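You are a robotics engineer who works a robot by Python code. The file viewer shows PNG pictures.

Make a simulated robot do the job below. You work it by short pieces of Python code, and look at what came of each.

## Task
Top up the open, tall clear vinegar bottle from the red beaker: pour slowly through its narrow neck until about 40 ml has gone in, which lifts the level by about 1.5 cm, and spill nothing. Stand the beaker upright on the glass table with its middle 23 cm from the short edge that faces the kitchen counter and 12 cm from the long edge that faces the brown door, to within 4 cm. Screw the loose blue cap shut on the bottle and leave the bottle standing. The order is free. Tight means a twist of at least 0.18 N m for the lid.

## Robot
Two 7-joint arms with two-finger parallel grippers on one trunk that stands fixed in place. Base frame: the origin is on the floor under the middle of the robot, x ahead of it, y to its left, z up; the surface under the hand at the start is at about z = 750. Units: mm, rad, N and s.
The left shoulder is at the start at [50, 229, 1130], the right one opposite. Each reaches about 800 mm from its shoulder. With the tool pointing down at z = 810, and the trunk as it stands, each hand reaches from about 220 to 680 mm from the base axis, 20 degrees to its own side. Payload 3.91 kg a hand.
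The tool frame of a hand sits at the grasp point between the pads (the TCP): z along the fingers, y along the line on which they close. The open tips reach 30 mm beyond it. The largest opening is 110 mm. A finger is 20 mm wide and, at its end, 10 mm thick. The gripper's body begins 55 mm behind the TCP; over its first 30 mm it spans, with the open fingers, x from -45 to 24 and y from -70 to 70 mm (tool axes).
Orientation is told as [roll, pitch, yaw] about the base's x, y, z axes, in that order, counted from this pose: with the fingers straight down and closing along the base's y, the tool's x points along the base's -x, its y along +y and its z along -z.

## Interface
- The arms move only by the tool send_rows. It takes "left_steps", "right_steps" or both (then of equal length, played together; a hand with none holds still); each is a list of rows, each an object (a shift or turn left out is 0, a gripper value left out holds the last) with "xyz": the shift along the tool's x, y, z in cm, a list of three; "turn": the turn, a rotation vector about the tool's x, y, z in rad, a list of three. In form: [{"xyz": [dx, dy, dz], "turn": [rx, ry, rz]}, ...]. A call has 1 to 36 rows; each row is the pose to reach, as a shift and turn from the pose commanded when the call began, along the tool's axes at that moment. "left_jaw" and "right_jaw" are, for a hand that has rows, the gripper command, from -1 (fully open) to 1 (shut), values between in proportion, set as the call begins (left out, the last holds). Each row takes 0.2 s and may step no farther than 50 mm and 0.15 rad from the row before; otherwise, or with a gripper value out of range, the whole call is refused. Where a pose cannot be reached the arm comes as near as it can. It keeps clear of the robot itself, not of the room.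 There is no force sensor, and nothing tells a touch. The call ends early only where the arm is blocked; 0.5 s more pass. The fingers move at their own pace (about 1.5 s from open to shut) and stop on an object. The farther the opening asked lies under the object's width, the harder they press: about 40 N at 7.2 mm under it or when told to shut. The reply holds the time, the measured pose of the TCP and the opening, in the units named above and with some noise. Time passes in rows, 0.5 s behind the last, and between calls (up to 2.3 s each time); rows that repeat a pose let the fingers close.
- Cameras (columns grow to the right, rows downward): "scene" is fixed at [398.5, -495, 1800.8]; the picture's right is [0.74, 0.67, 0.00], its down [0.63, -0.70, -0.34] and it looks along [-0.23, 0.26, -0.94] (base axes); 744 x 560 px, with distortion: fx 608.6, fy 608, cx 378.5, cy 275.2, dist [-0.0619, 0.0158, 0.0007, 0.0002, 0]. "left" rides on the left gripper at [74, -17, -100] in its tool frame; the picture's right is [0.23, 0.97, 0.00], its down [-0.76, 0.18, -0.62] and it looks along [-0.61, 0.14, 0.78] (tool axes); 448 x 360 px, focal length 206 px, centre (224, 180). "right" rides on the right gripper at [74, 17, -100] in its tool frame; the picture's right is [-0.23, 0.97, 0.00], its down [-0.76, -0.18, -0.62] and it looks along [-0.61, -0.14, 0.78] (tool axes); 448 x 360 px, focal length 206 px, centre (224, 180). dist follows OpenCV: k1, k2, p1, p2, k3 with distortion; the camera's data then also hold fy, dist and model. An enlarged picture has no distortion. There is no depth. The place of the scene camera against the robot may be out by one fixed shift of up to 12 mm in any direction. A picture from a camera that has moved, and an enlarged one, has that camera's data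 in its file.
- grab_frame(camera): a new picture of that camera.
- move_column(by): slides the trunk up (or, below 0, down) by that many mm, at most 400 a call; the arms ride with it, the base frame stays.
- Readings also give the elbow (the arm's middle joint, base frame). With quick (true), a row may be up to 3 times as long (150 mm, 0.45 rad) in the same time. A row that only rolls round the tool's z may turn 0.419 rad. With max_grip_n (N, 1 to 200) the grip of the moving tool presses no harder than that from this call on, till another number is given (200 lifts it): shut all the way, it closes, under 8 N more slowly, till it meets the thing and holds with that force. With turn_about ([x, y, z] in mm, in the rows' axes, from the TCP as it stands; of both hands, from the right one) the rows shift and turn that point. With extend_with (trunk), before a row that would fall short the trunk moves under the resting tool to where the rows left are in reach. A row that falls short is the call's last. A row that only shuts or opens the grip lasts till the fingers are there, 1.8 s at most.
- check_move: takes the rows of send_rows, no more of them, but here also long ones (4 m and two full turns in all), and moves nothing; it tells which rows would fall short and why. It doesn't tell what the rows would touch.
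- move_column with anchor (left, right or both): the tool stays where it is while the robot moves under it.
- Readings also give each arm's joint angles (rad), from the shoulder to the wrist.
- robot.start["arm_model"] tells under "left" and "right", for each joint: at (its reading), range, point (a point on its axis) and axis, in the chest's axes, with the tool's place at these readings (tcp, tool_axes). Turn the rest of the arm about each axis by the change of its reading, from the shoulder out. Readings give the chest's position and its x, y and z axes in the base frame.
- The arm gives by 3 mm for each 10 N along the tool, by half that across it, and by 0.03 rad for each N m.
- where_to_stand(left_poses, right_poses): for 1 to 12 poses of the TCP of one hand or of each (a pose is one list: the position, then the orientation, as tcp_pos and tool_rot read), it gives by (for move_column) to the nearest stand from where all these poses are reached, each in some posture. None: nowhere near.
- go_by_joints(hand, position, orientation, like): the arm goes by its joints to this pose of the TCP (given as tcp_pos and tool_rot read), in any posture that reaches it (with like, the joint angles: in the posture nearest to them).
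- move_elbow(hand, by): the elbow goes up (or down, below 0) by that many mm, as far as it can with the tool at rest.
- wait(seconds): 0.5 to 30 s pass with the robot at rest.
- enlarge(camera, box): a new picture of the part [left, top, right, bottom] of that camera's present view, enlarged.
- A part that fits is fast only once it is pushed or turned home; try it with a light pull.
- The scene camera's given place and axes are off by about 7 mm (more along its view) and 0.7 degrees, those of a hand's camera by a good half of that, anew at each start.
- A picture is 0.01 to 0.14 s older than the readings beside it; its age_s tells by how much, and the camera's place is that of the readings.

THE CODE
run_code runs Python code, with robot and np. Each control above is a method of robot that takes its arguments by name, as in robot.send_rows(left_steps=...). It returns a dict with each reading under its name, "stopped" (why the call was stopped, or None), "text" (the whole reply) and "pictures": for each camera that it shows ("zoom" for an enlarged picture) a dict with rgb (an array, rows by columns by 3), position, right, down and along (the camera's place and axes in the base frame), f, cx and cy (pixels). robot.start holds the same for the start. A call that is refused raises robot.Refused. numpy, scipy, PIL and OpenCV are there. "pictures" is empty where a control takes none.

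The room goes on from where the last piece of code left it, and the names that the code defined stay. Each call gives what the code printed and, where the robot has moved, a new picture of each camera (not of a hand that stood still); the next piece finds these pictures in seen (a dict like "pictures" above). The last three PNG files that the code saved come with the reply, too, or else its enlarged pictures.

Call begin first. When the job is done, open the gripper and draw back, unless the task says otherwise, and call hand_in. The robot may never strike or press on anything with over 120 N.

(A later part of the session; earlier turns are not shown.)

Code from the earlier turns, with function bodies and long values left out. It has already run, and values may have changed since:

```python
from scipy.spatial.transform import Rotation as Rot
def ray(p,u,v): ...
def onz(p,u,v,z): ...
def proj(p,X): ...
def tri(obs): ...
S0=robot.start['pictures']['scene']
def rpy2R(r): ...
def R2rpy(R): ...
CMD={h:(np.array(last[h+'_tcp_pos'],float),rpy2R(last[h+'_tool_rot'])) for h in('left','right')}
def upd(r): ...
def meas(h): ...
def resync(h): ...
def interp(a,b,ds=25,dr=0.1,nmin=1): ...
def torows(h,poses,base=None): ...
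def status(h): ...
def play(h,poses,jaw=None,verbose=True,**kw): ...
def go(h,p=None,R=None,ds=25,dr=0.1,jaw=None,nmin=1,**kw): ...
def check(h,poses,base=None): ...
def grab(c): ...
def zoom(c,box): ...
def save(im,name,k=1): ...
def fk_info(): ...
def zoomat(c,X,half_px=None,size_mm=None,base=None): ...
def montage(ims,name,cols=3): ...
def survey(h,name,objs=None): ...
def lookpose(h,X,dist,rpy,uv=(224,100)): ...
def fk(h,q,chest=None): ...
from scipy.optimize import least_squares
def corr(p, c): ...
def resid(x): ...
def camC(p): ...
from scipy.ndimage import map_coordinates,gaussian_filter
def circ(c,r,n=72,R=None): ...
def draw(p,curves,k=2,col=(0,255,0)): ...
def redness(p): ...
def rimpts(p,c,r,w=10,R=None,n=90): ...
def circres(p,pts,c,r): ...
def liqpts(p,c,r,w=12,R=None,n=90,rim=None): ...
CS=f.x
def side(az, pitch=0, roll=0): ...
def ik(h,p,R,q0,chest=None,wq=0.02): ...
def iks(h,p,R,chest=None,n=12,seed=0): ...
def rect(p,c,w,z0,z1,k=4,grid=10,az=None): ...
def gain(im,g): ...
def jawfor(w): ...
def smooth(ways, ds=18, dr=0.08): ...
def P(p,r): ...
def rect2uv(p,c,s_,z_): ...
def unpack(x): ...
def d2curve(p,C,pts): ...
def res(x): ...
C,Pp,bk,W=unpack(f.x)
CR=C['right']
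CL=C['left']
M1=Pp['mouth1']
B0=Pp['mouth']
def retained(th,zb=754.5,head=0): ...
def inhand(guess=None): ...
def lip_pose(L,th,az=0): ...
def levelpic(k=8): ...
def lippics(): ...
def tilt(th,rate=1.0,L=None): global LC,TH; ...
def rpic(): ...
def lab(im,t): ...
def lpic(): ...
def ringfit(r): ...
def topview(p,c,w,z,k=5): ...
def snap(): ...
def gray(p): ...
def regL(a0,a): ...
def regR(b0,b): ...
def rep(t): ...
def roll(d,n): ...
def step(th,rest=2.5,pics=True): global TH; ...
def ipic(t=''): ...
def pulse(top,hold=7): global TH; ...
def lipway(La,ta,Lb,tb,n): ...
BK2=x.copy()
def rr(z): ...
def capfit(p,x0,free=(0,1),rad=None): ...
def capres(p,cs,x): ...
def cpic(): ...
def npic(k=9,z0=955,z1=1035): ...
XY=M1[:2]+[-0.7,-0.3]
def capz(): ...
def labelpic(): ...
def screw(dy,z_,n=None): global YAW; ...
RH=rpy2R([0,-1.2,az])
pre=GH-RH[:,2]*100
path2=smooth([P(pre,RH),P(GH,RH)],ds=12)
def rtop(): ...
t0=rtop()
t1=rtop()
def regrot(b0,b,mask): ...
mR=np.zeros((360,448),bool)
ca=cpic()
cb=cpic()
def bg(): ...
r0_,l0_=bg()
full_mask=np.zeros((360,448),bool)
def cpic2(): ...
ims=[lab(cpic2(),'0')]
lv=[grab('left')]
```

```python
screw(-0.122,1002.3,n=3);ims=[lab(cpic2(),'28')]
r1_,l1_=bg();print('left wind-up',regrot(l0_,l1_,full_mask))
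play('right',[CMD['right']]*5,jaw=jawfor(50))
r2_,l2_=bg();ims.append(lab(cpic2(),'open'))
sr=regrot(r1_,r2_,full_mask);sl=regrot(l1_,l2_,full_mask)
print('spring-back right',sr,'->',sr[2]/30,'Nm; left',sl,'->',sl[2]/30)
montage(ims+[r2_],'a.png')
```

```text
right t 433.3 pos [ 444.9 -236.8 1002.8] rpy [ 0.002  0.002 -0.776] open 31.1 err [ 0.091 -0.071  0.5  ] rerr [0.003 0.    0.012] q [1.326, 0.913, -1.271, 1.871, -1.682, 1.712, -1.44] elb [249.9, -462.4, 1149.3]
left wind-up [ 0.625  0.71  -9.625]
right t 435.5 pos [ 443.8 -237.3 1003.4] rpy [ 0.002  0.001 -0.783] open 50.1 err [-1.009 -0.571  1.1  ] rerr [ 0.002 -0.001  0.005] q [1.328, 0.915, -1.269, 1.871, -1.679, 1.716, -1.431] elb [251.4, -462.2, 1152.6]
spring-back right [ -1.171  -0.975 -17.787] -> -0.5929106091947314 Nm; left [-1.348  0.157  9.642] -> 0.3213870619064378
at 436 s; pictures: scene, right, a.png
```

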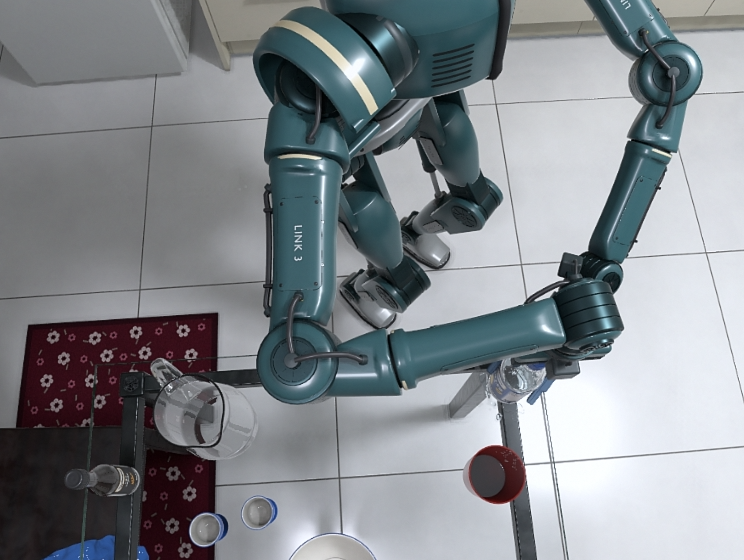

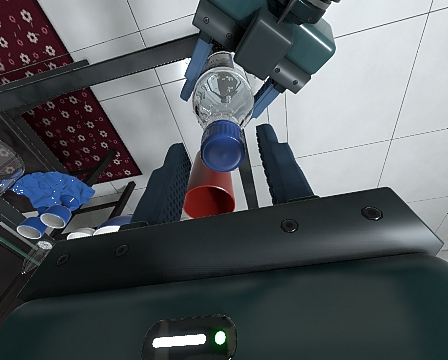

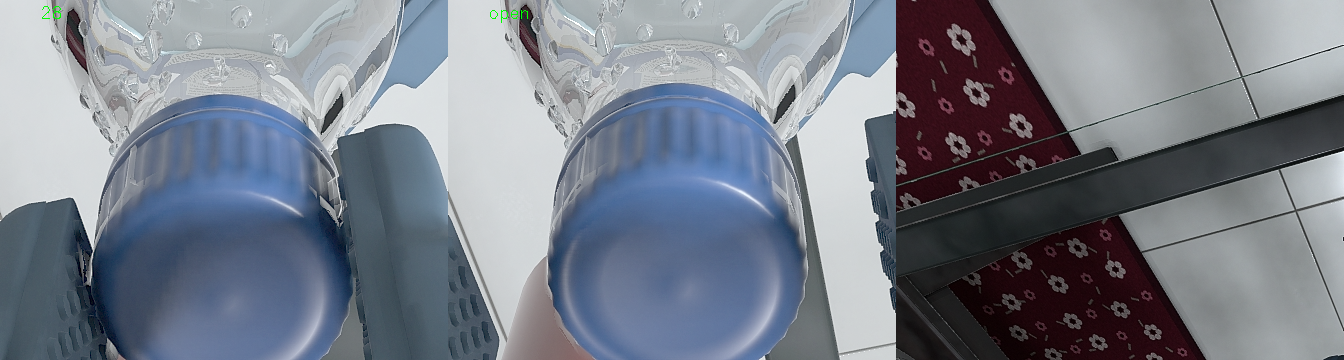

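```python
go('right',[*XY,982],ds=6)
play('right',[CMD['right']]*7,jaw=1.0,max_grip_n=35)
play('left',[CMD['left']]*6,jaw=-1)
path=smooth([CMD['left'],P(pre,RH),P([440,-70,925],[0,-1.2,np.radians(-95)])],ds=20)
assert 'every row' in check('left',path)
play('left',path);upd(robot.wait(seconds=0.5))
def wpic(c,z0=740,z1=1040):
    a=corr(zoomat('left',[*c[:2],(z0+z1)/2],size_mm=z1-z0),CL);return gain(rect(a,c,55,z0,z1,2.4,grid=20),.7)
w0=wpic(XY);n0=npic(7,955,1015)
ZP=982
go('right',[*XY,ZP+35],ds=7);upd(robot.wait(seconds=0.5))
w1=wpic(XY)
ways=[CMD['right'],P([380,-320,ZP+40],[0,0,-0.9]),P([270,-410,ZP+40],[0,0,-1.0]),P([*B0[:2],ZP+25],[0,0,-1.1])]
pathB=smooth(ways,ds=18);print(len(pathB),check('right',pathB))
montage([w0,w1,n0],'a.png')
```

```text
right t 436.7 pos [ 444.3 -235.6  982.8] rpy [ 0.002  0.001 -0.783] open 50.1 err [-0.509  1.129  0.8  ] rerr [ 0.002 -0.001  0.005] q [1.29, 0.913, -1.288, 1.864, -1.716, 1.674, -1.438] elb [249.6, -461.0, 1144.1]
right t 438.9 pos [ 444.4 -235.7  982.5] rpy [ 0.     0.001 -0.783] open 30.6 err [-0.409  1.029  0.5  ] rerr [0.001 0.001 0.005] q [1.29, 0.913, -1.288, 1.862, -1.717, 1.674, -1.438] elb [249.6, -461.0, 1144.1]
left t 440.9 pos [ 444.3 -232.6  854.3] rpy [ 0.012 -1.203 -1.552] open 110.0 err [-0.37   0.132  1.3  ] rerr [-0.003 -0.004 -0.005] q [1.253, -0.133, -2.124, 1.002, -2.552, -0.356, -2.323] elb [336.4, 170.5, 1091.2]
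left t 444.1 pos [440.2 -70.9 924.6] rpy [ 0.023 -1.203 -1.676] open 110.0 err [ 0.2 -0.9 -0.4] rerr [-0.004 -0.008  0.004] q [1.553, 0.344, -2.229, 1.529, -2.628, -0.497, -2.314] elb [345.3, 316.2, 1176.6]
right t 446.0 pos [ 444.  -235.7 1016.9] rpy [ 0.     0.001 -0.783] open 30.6 err [-0.809  1.029 -0.1  ] rerr [0.001 0.001 0.005] q [1.347, 0.908, -1.251, 1.866, -1.66, 1.745, -1.428] elb [252.7, -458.7, 1154.9]
27 every row is in reach
at 446 s; pictures: scene, right, left, a.png
```

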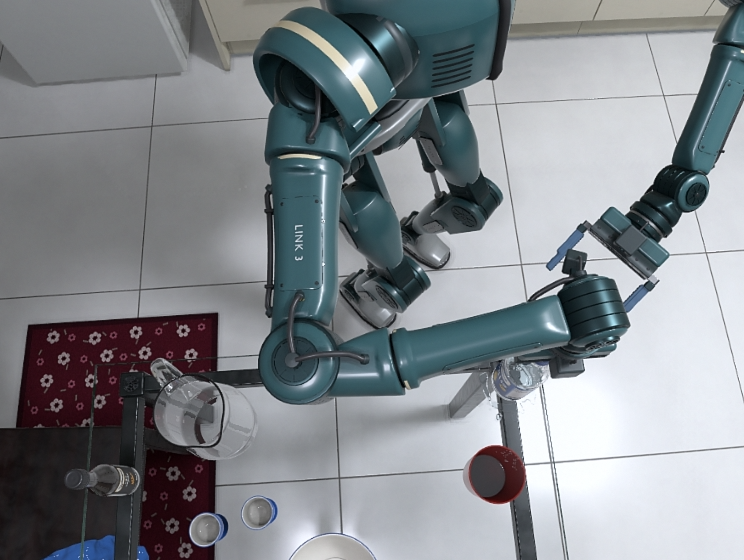

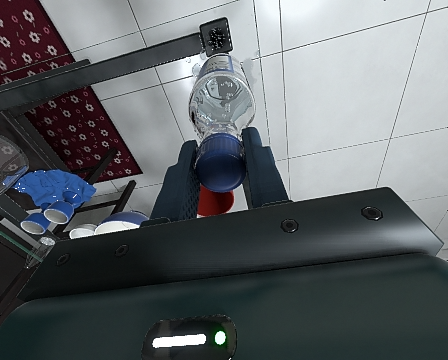

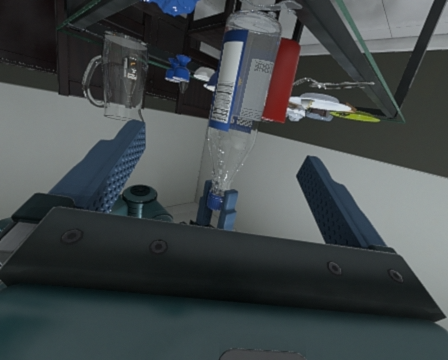

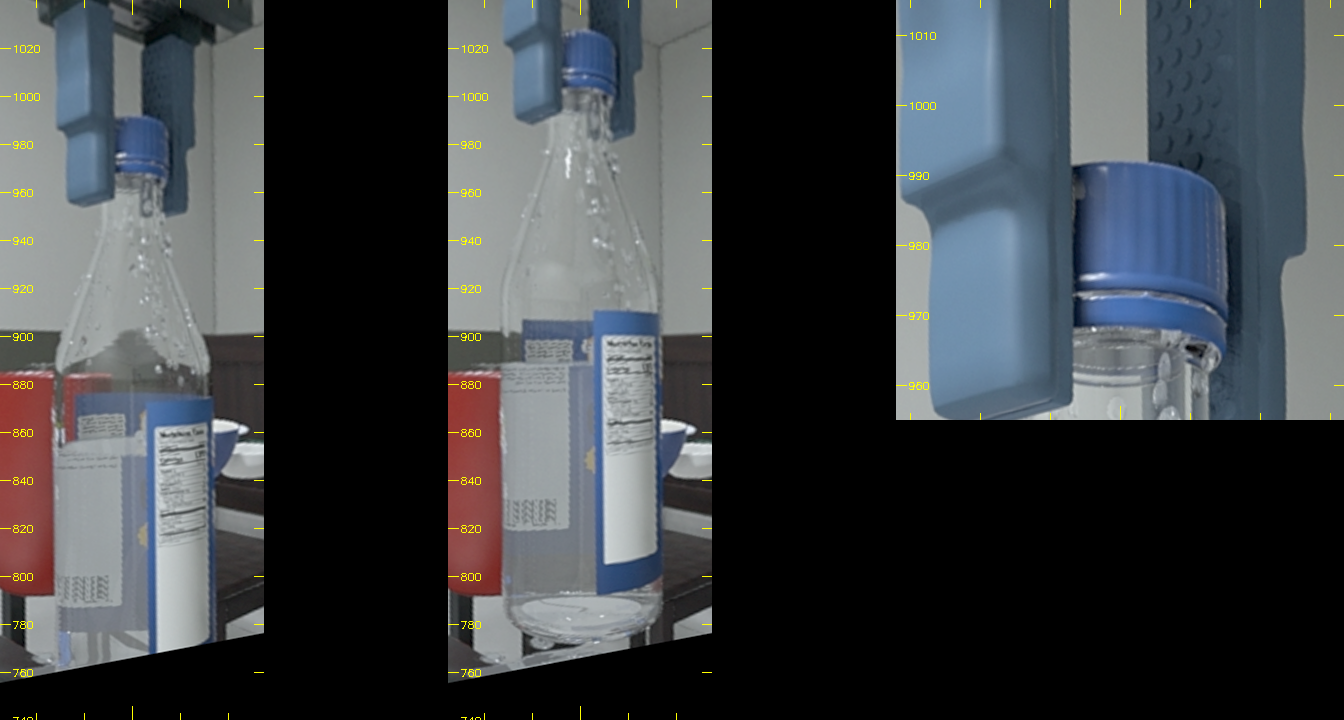

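```python
play('right',pathB);upd(robot.wait(seconds=0.5))
g0=cpic()
go('right',[*B0[:2],ZP+6],ds=6);go('right',[*B0[:2],ZP-0.7],ds=1.5)
g1=cpic()
play('right',[CMD['right']]*5,jaw=jawfor(70))
g2=cpic()
go('right',[*B0[:2],1090],ds=15);upd(robot.wait(seconds=1))
a=corr(zoomat('left',[*B0[:2],870],size_mm=280),CL)
montage([g0,g1,g2,gain(rect(a,B0,60,735,1005,2.6,grid=20),.7)],'a.png',4)
```

```text
right t 452.3 pos [ 187.7 -442.3 1007. ] rpy [ 0.001 -0.002 -1.097] open 30.6 err [0.239 0.145 0.   ] rerr [-0.001 -0.002  0.003] q [1.262, 2.185, -1.391, 2.419, -1.511, 1.391, -1.801] elb [-105.4, -493.6, 1249.1]
right t 453.9 pos [ 188.5 -441.9  987. ] rpy [-0.001 -0.002 -1.097] open 30.6 err [ 1.039  0.545 -1.   ] rerr [-0.002 -0.     0.003] q [1.237, 2.168, -1.457, 2.417, -1.573, 1.323, -1.785] elb [-97.6, -497.3, 1251.9]
right t 455.3 pos [ 186.6 -443.1  982.5] rpy [ 0.001 -0.003 -1.097] open 30.6 err [-0.861 -0.655  1.2  ] rerr [-0.002 -0.002  0.003] q [1.258, 2.164, -1.496, 2.419, -1.599, 1.318, -1.78] elb [-101.9, -497.5, 1247.4]
right t 457.1 pos [ 186.5 -443.1  982.4] rpy [ 0.001 -0.003 -1.097] open 69.4 err [-0.961 -0.655  1.1  ] rerr [-0.002 -0.002  0.003] q [1.258, 2.164, -1.496, 2.417, -1.599, 1.318, -1.782] elb [-101.9, -497.5, 1247.4]
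right t 459.1 pos [ 186.2 -442.8 1090.4] rpy [ 0.002 -0.004 -1.096] open 69.4 err [-1.261 -0.355  0.4  ] rerr [-0.003 -0.004  0.004] q [1.318, 2.196, -1.072, 2.372, -1.262, 1.662, -1.817] elb [-108.9, -491.4, 1247.7]
at 460 s; pictures: scene, right, a.png
```

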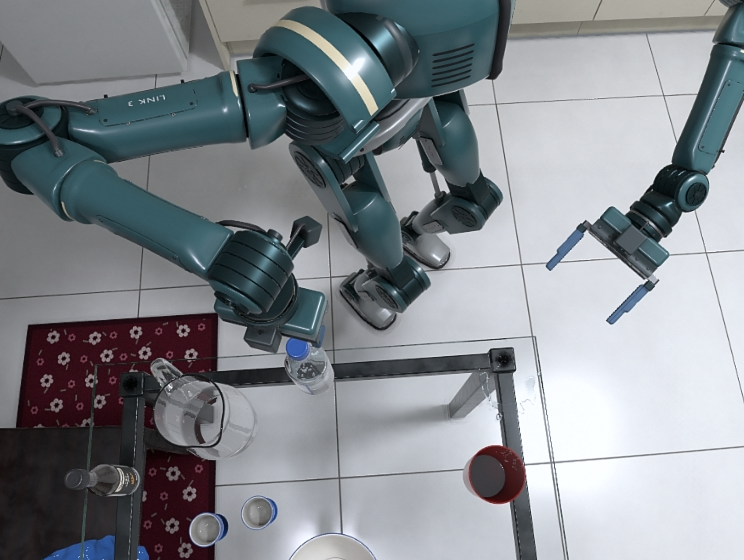

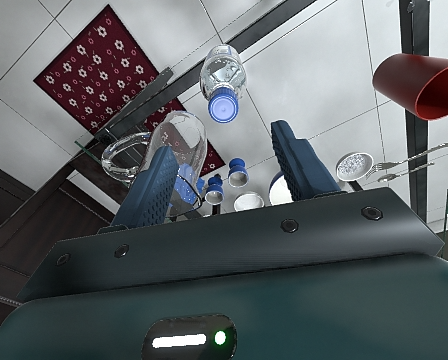

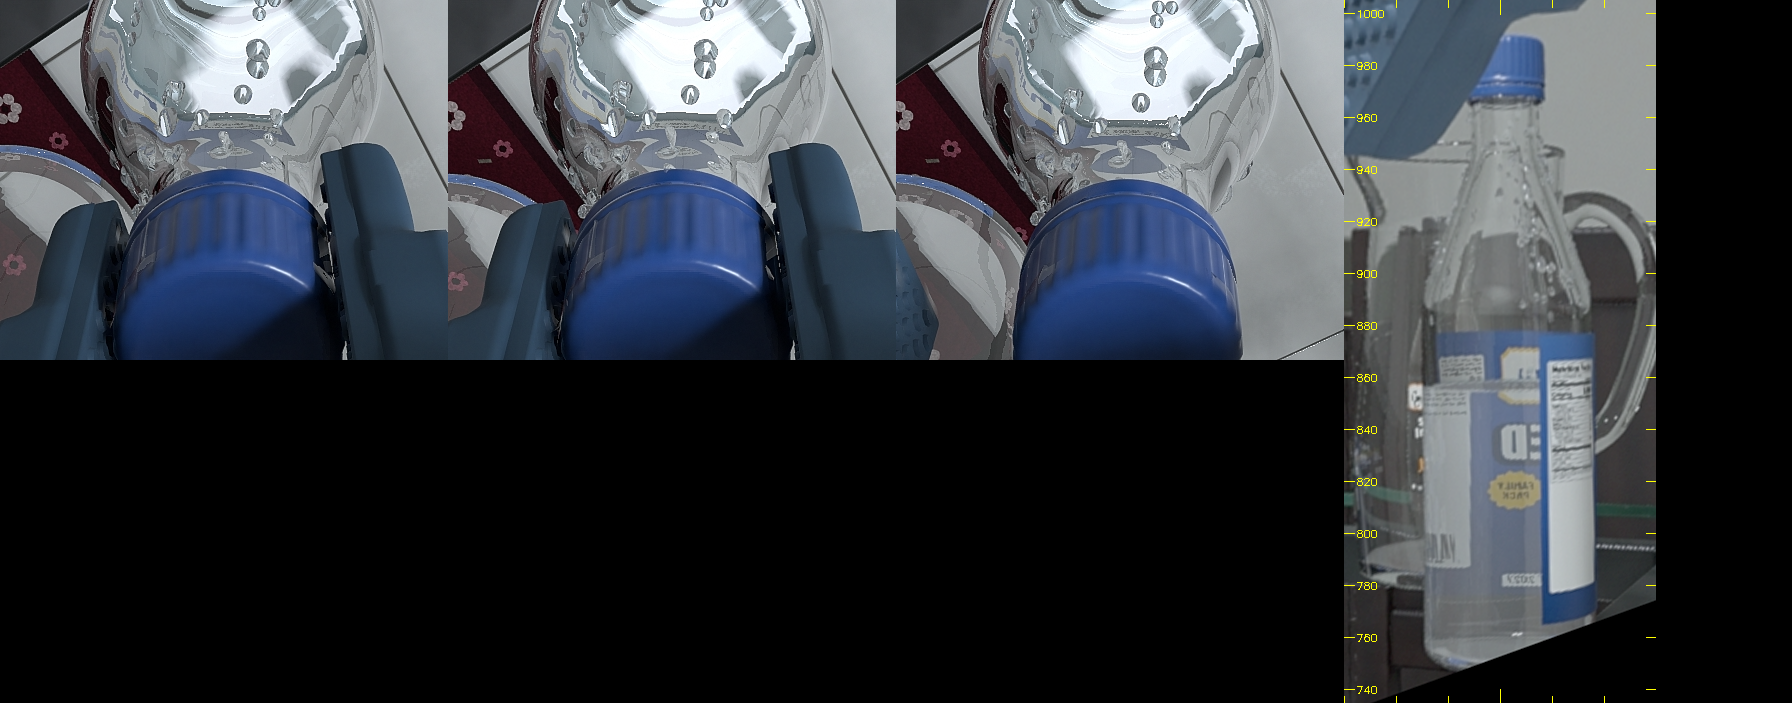

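```python
path=smooth([CMD['right'],P([260,-380,1130],[0,0,-0.9]),P([400,-240,1100],[0,0,-0.8])],ds=25)
assert 'every row' in check('right',path)
play('right',path,jaw=-1);upd(robot.wait(seconds=1))
a=corr(zoomat('right',[*M1[:2],751],size_mm=190),CR)
tv=topview(a,M1,90,751,4)
c=Pp['corner'][:2];d=BK2[:2]-c
print('from short edge',d@[.7071,-.7071],'from long edge',d@[-.7071,-.7071])
path=smooth([CMD['right'],P([300,-230,1150],[0,0,-0.8])],ds=25);assert 'every row' in check('right',path)
play('right',path)
sc=corr(zoomat('scene',[*M1[:2],751],size_mm=190),CS)
montage([tv,topview(sc,M1,90,751,4)],'a.png')
S1=grab('scene');montage([S0,S1],'b.png')
```

```text
right t 464.5 pos [ 401.1 -240.5 1101.2] rpy [-0.001  0.004 -0.8  ] open 109.7 err [ 1.1 -0.5  1.2] rerr [0.002 0.004 0.   ] q [1.522, 0.993, -1.253, 2.014, -1.471, 1.834, -1.311] elb [234.6, -477.0, 1209.6]
from short edge 229.56929571095475 from long edge 119.37792357009536
right t 467.6 pos [ 299.7 -230.1 1149.9] rpy [ 0.     0.002 -0.8  ] open 109.7 err [-0.3 -0.1 -0.1] rerr [ 0.001  0.001 -0.   ] q [1.71, 1.108, -1.203, 2.321, -1.176, 1.878, -1.052] elb [203.1, -501.2, 1242.9]
at 468 s; pictures: scene, right, a.png, b.png
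```

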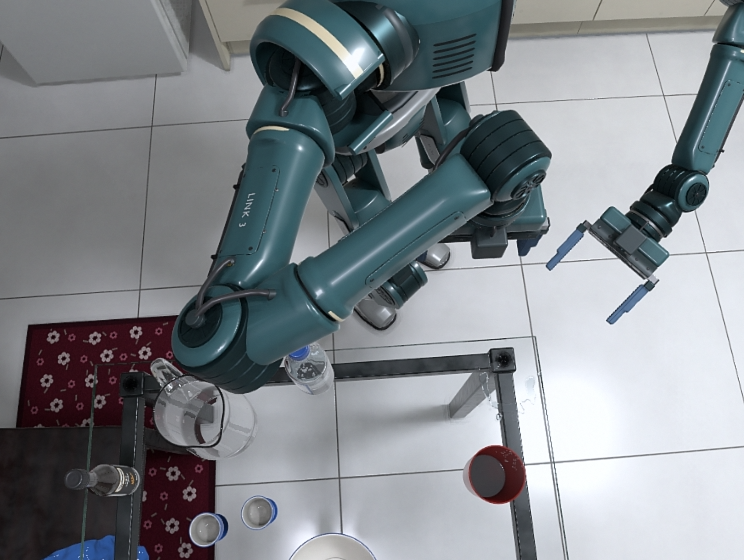

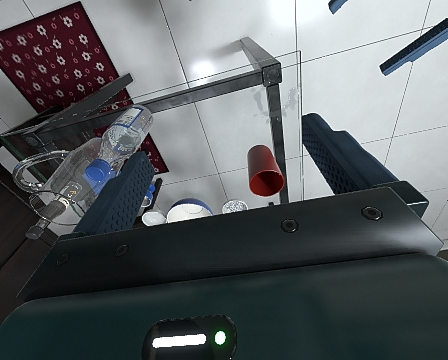

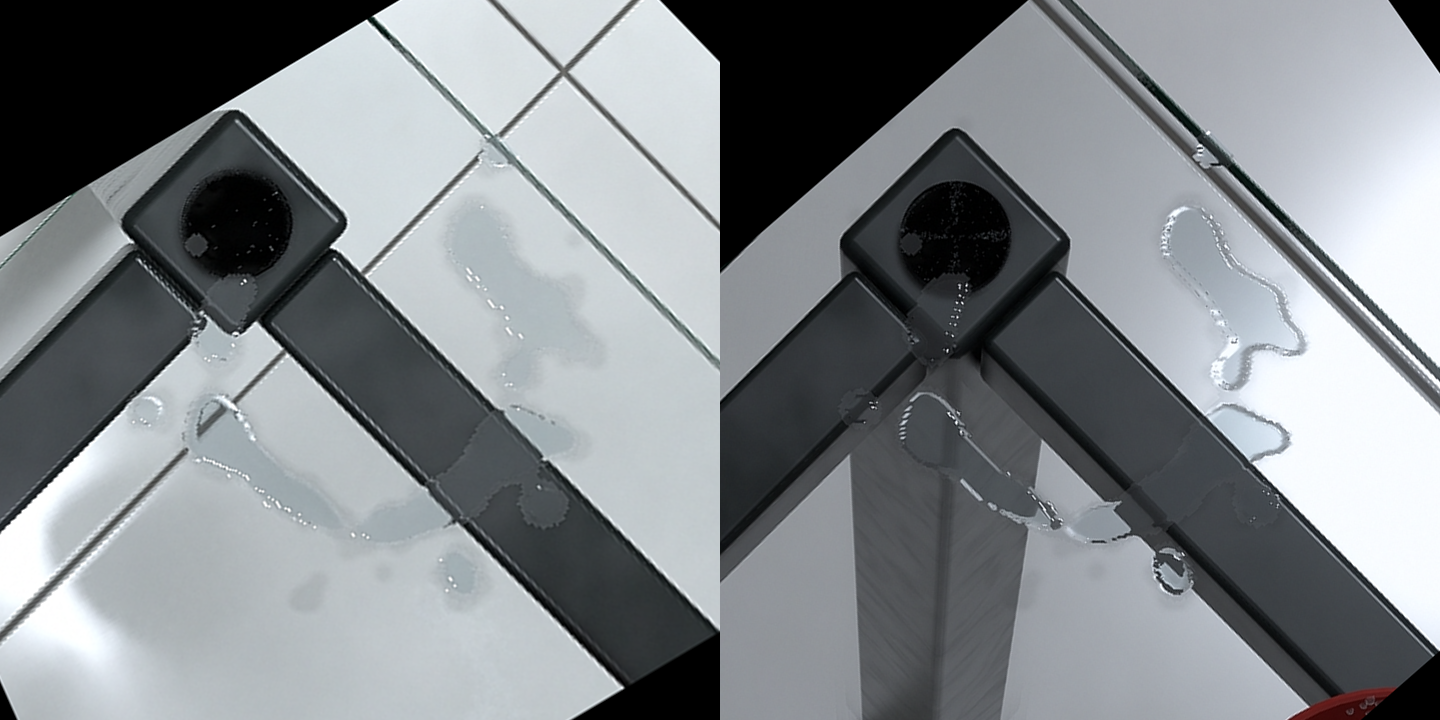

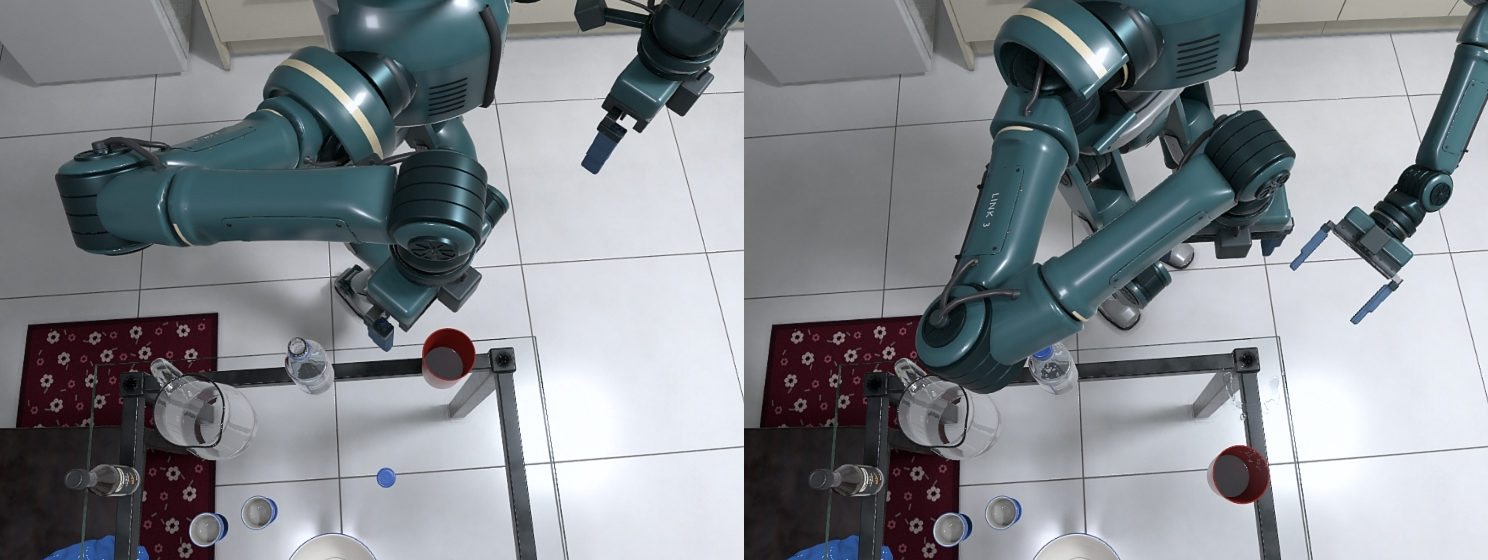

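Request:
hand_in()

```text
Handed in.
```

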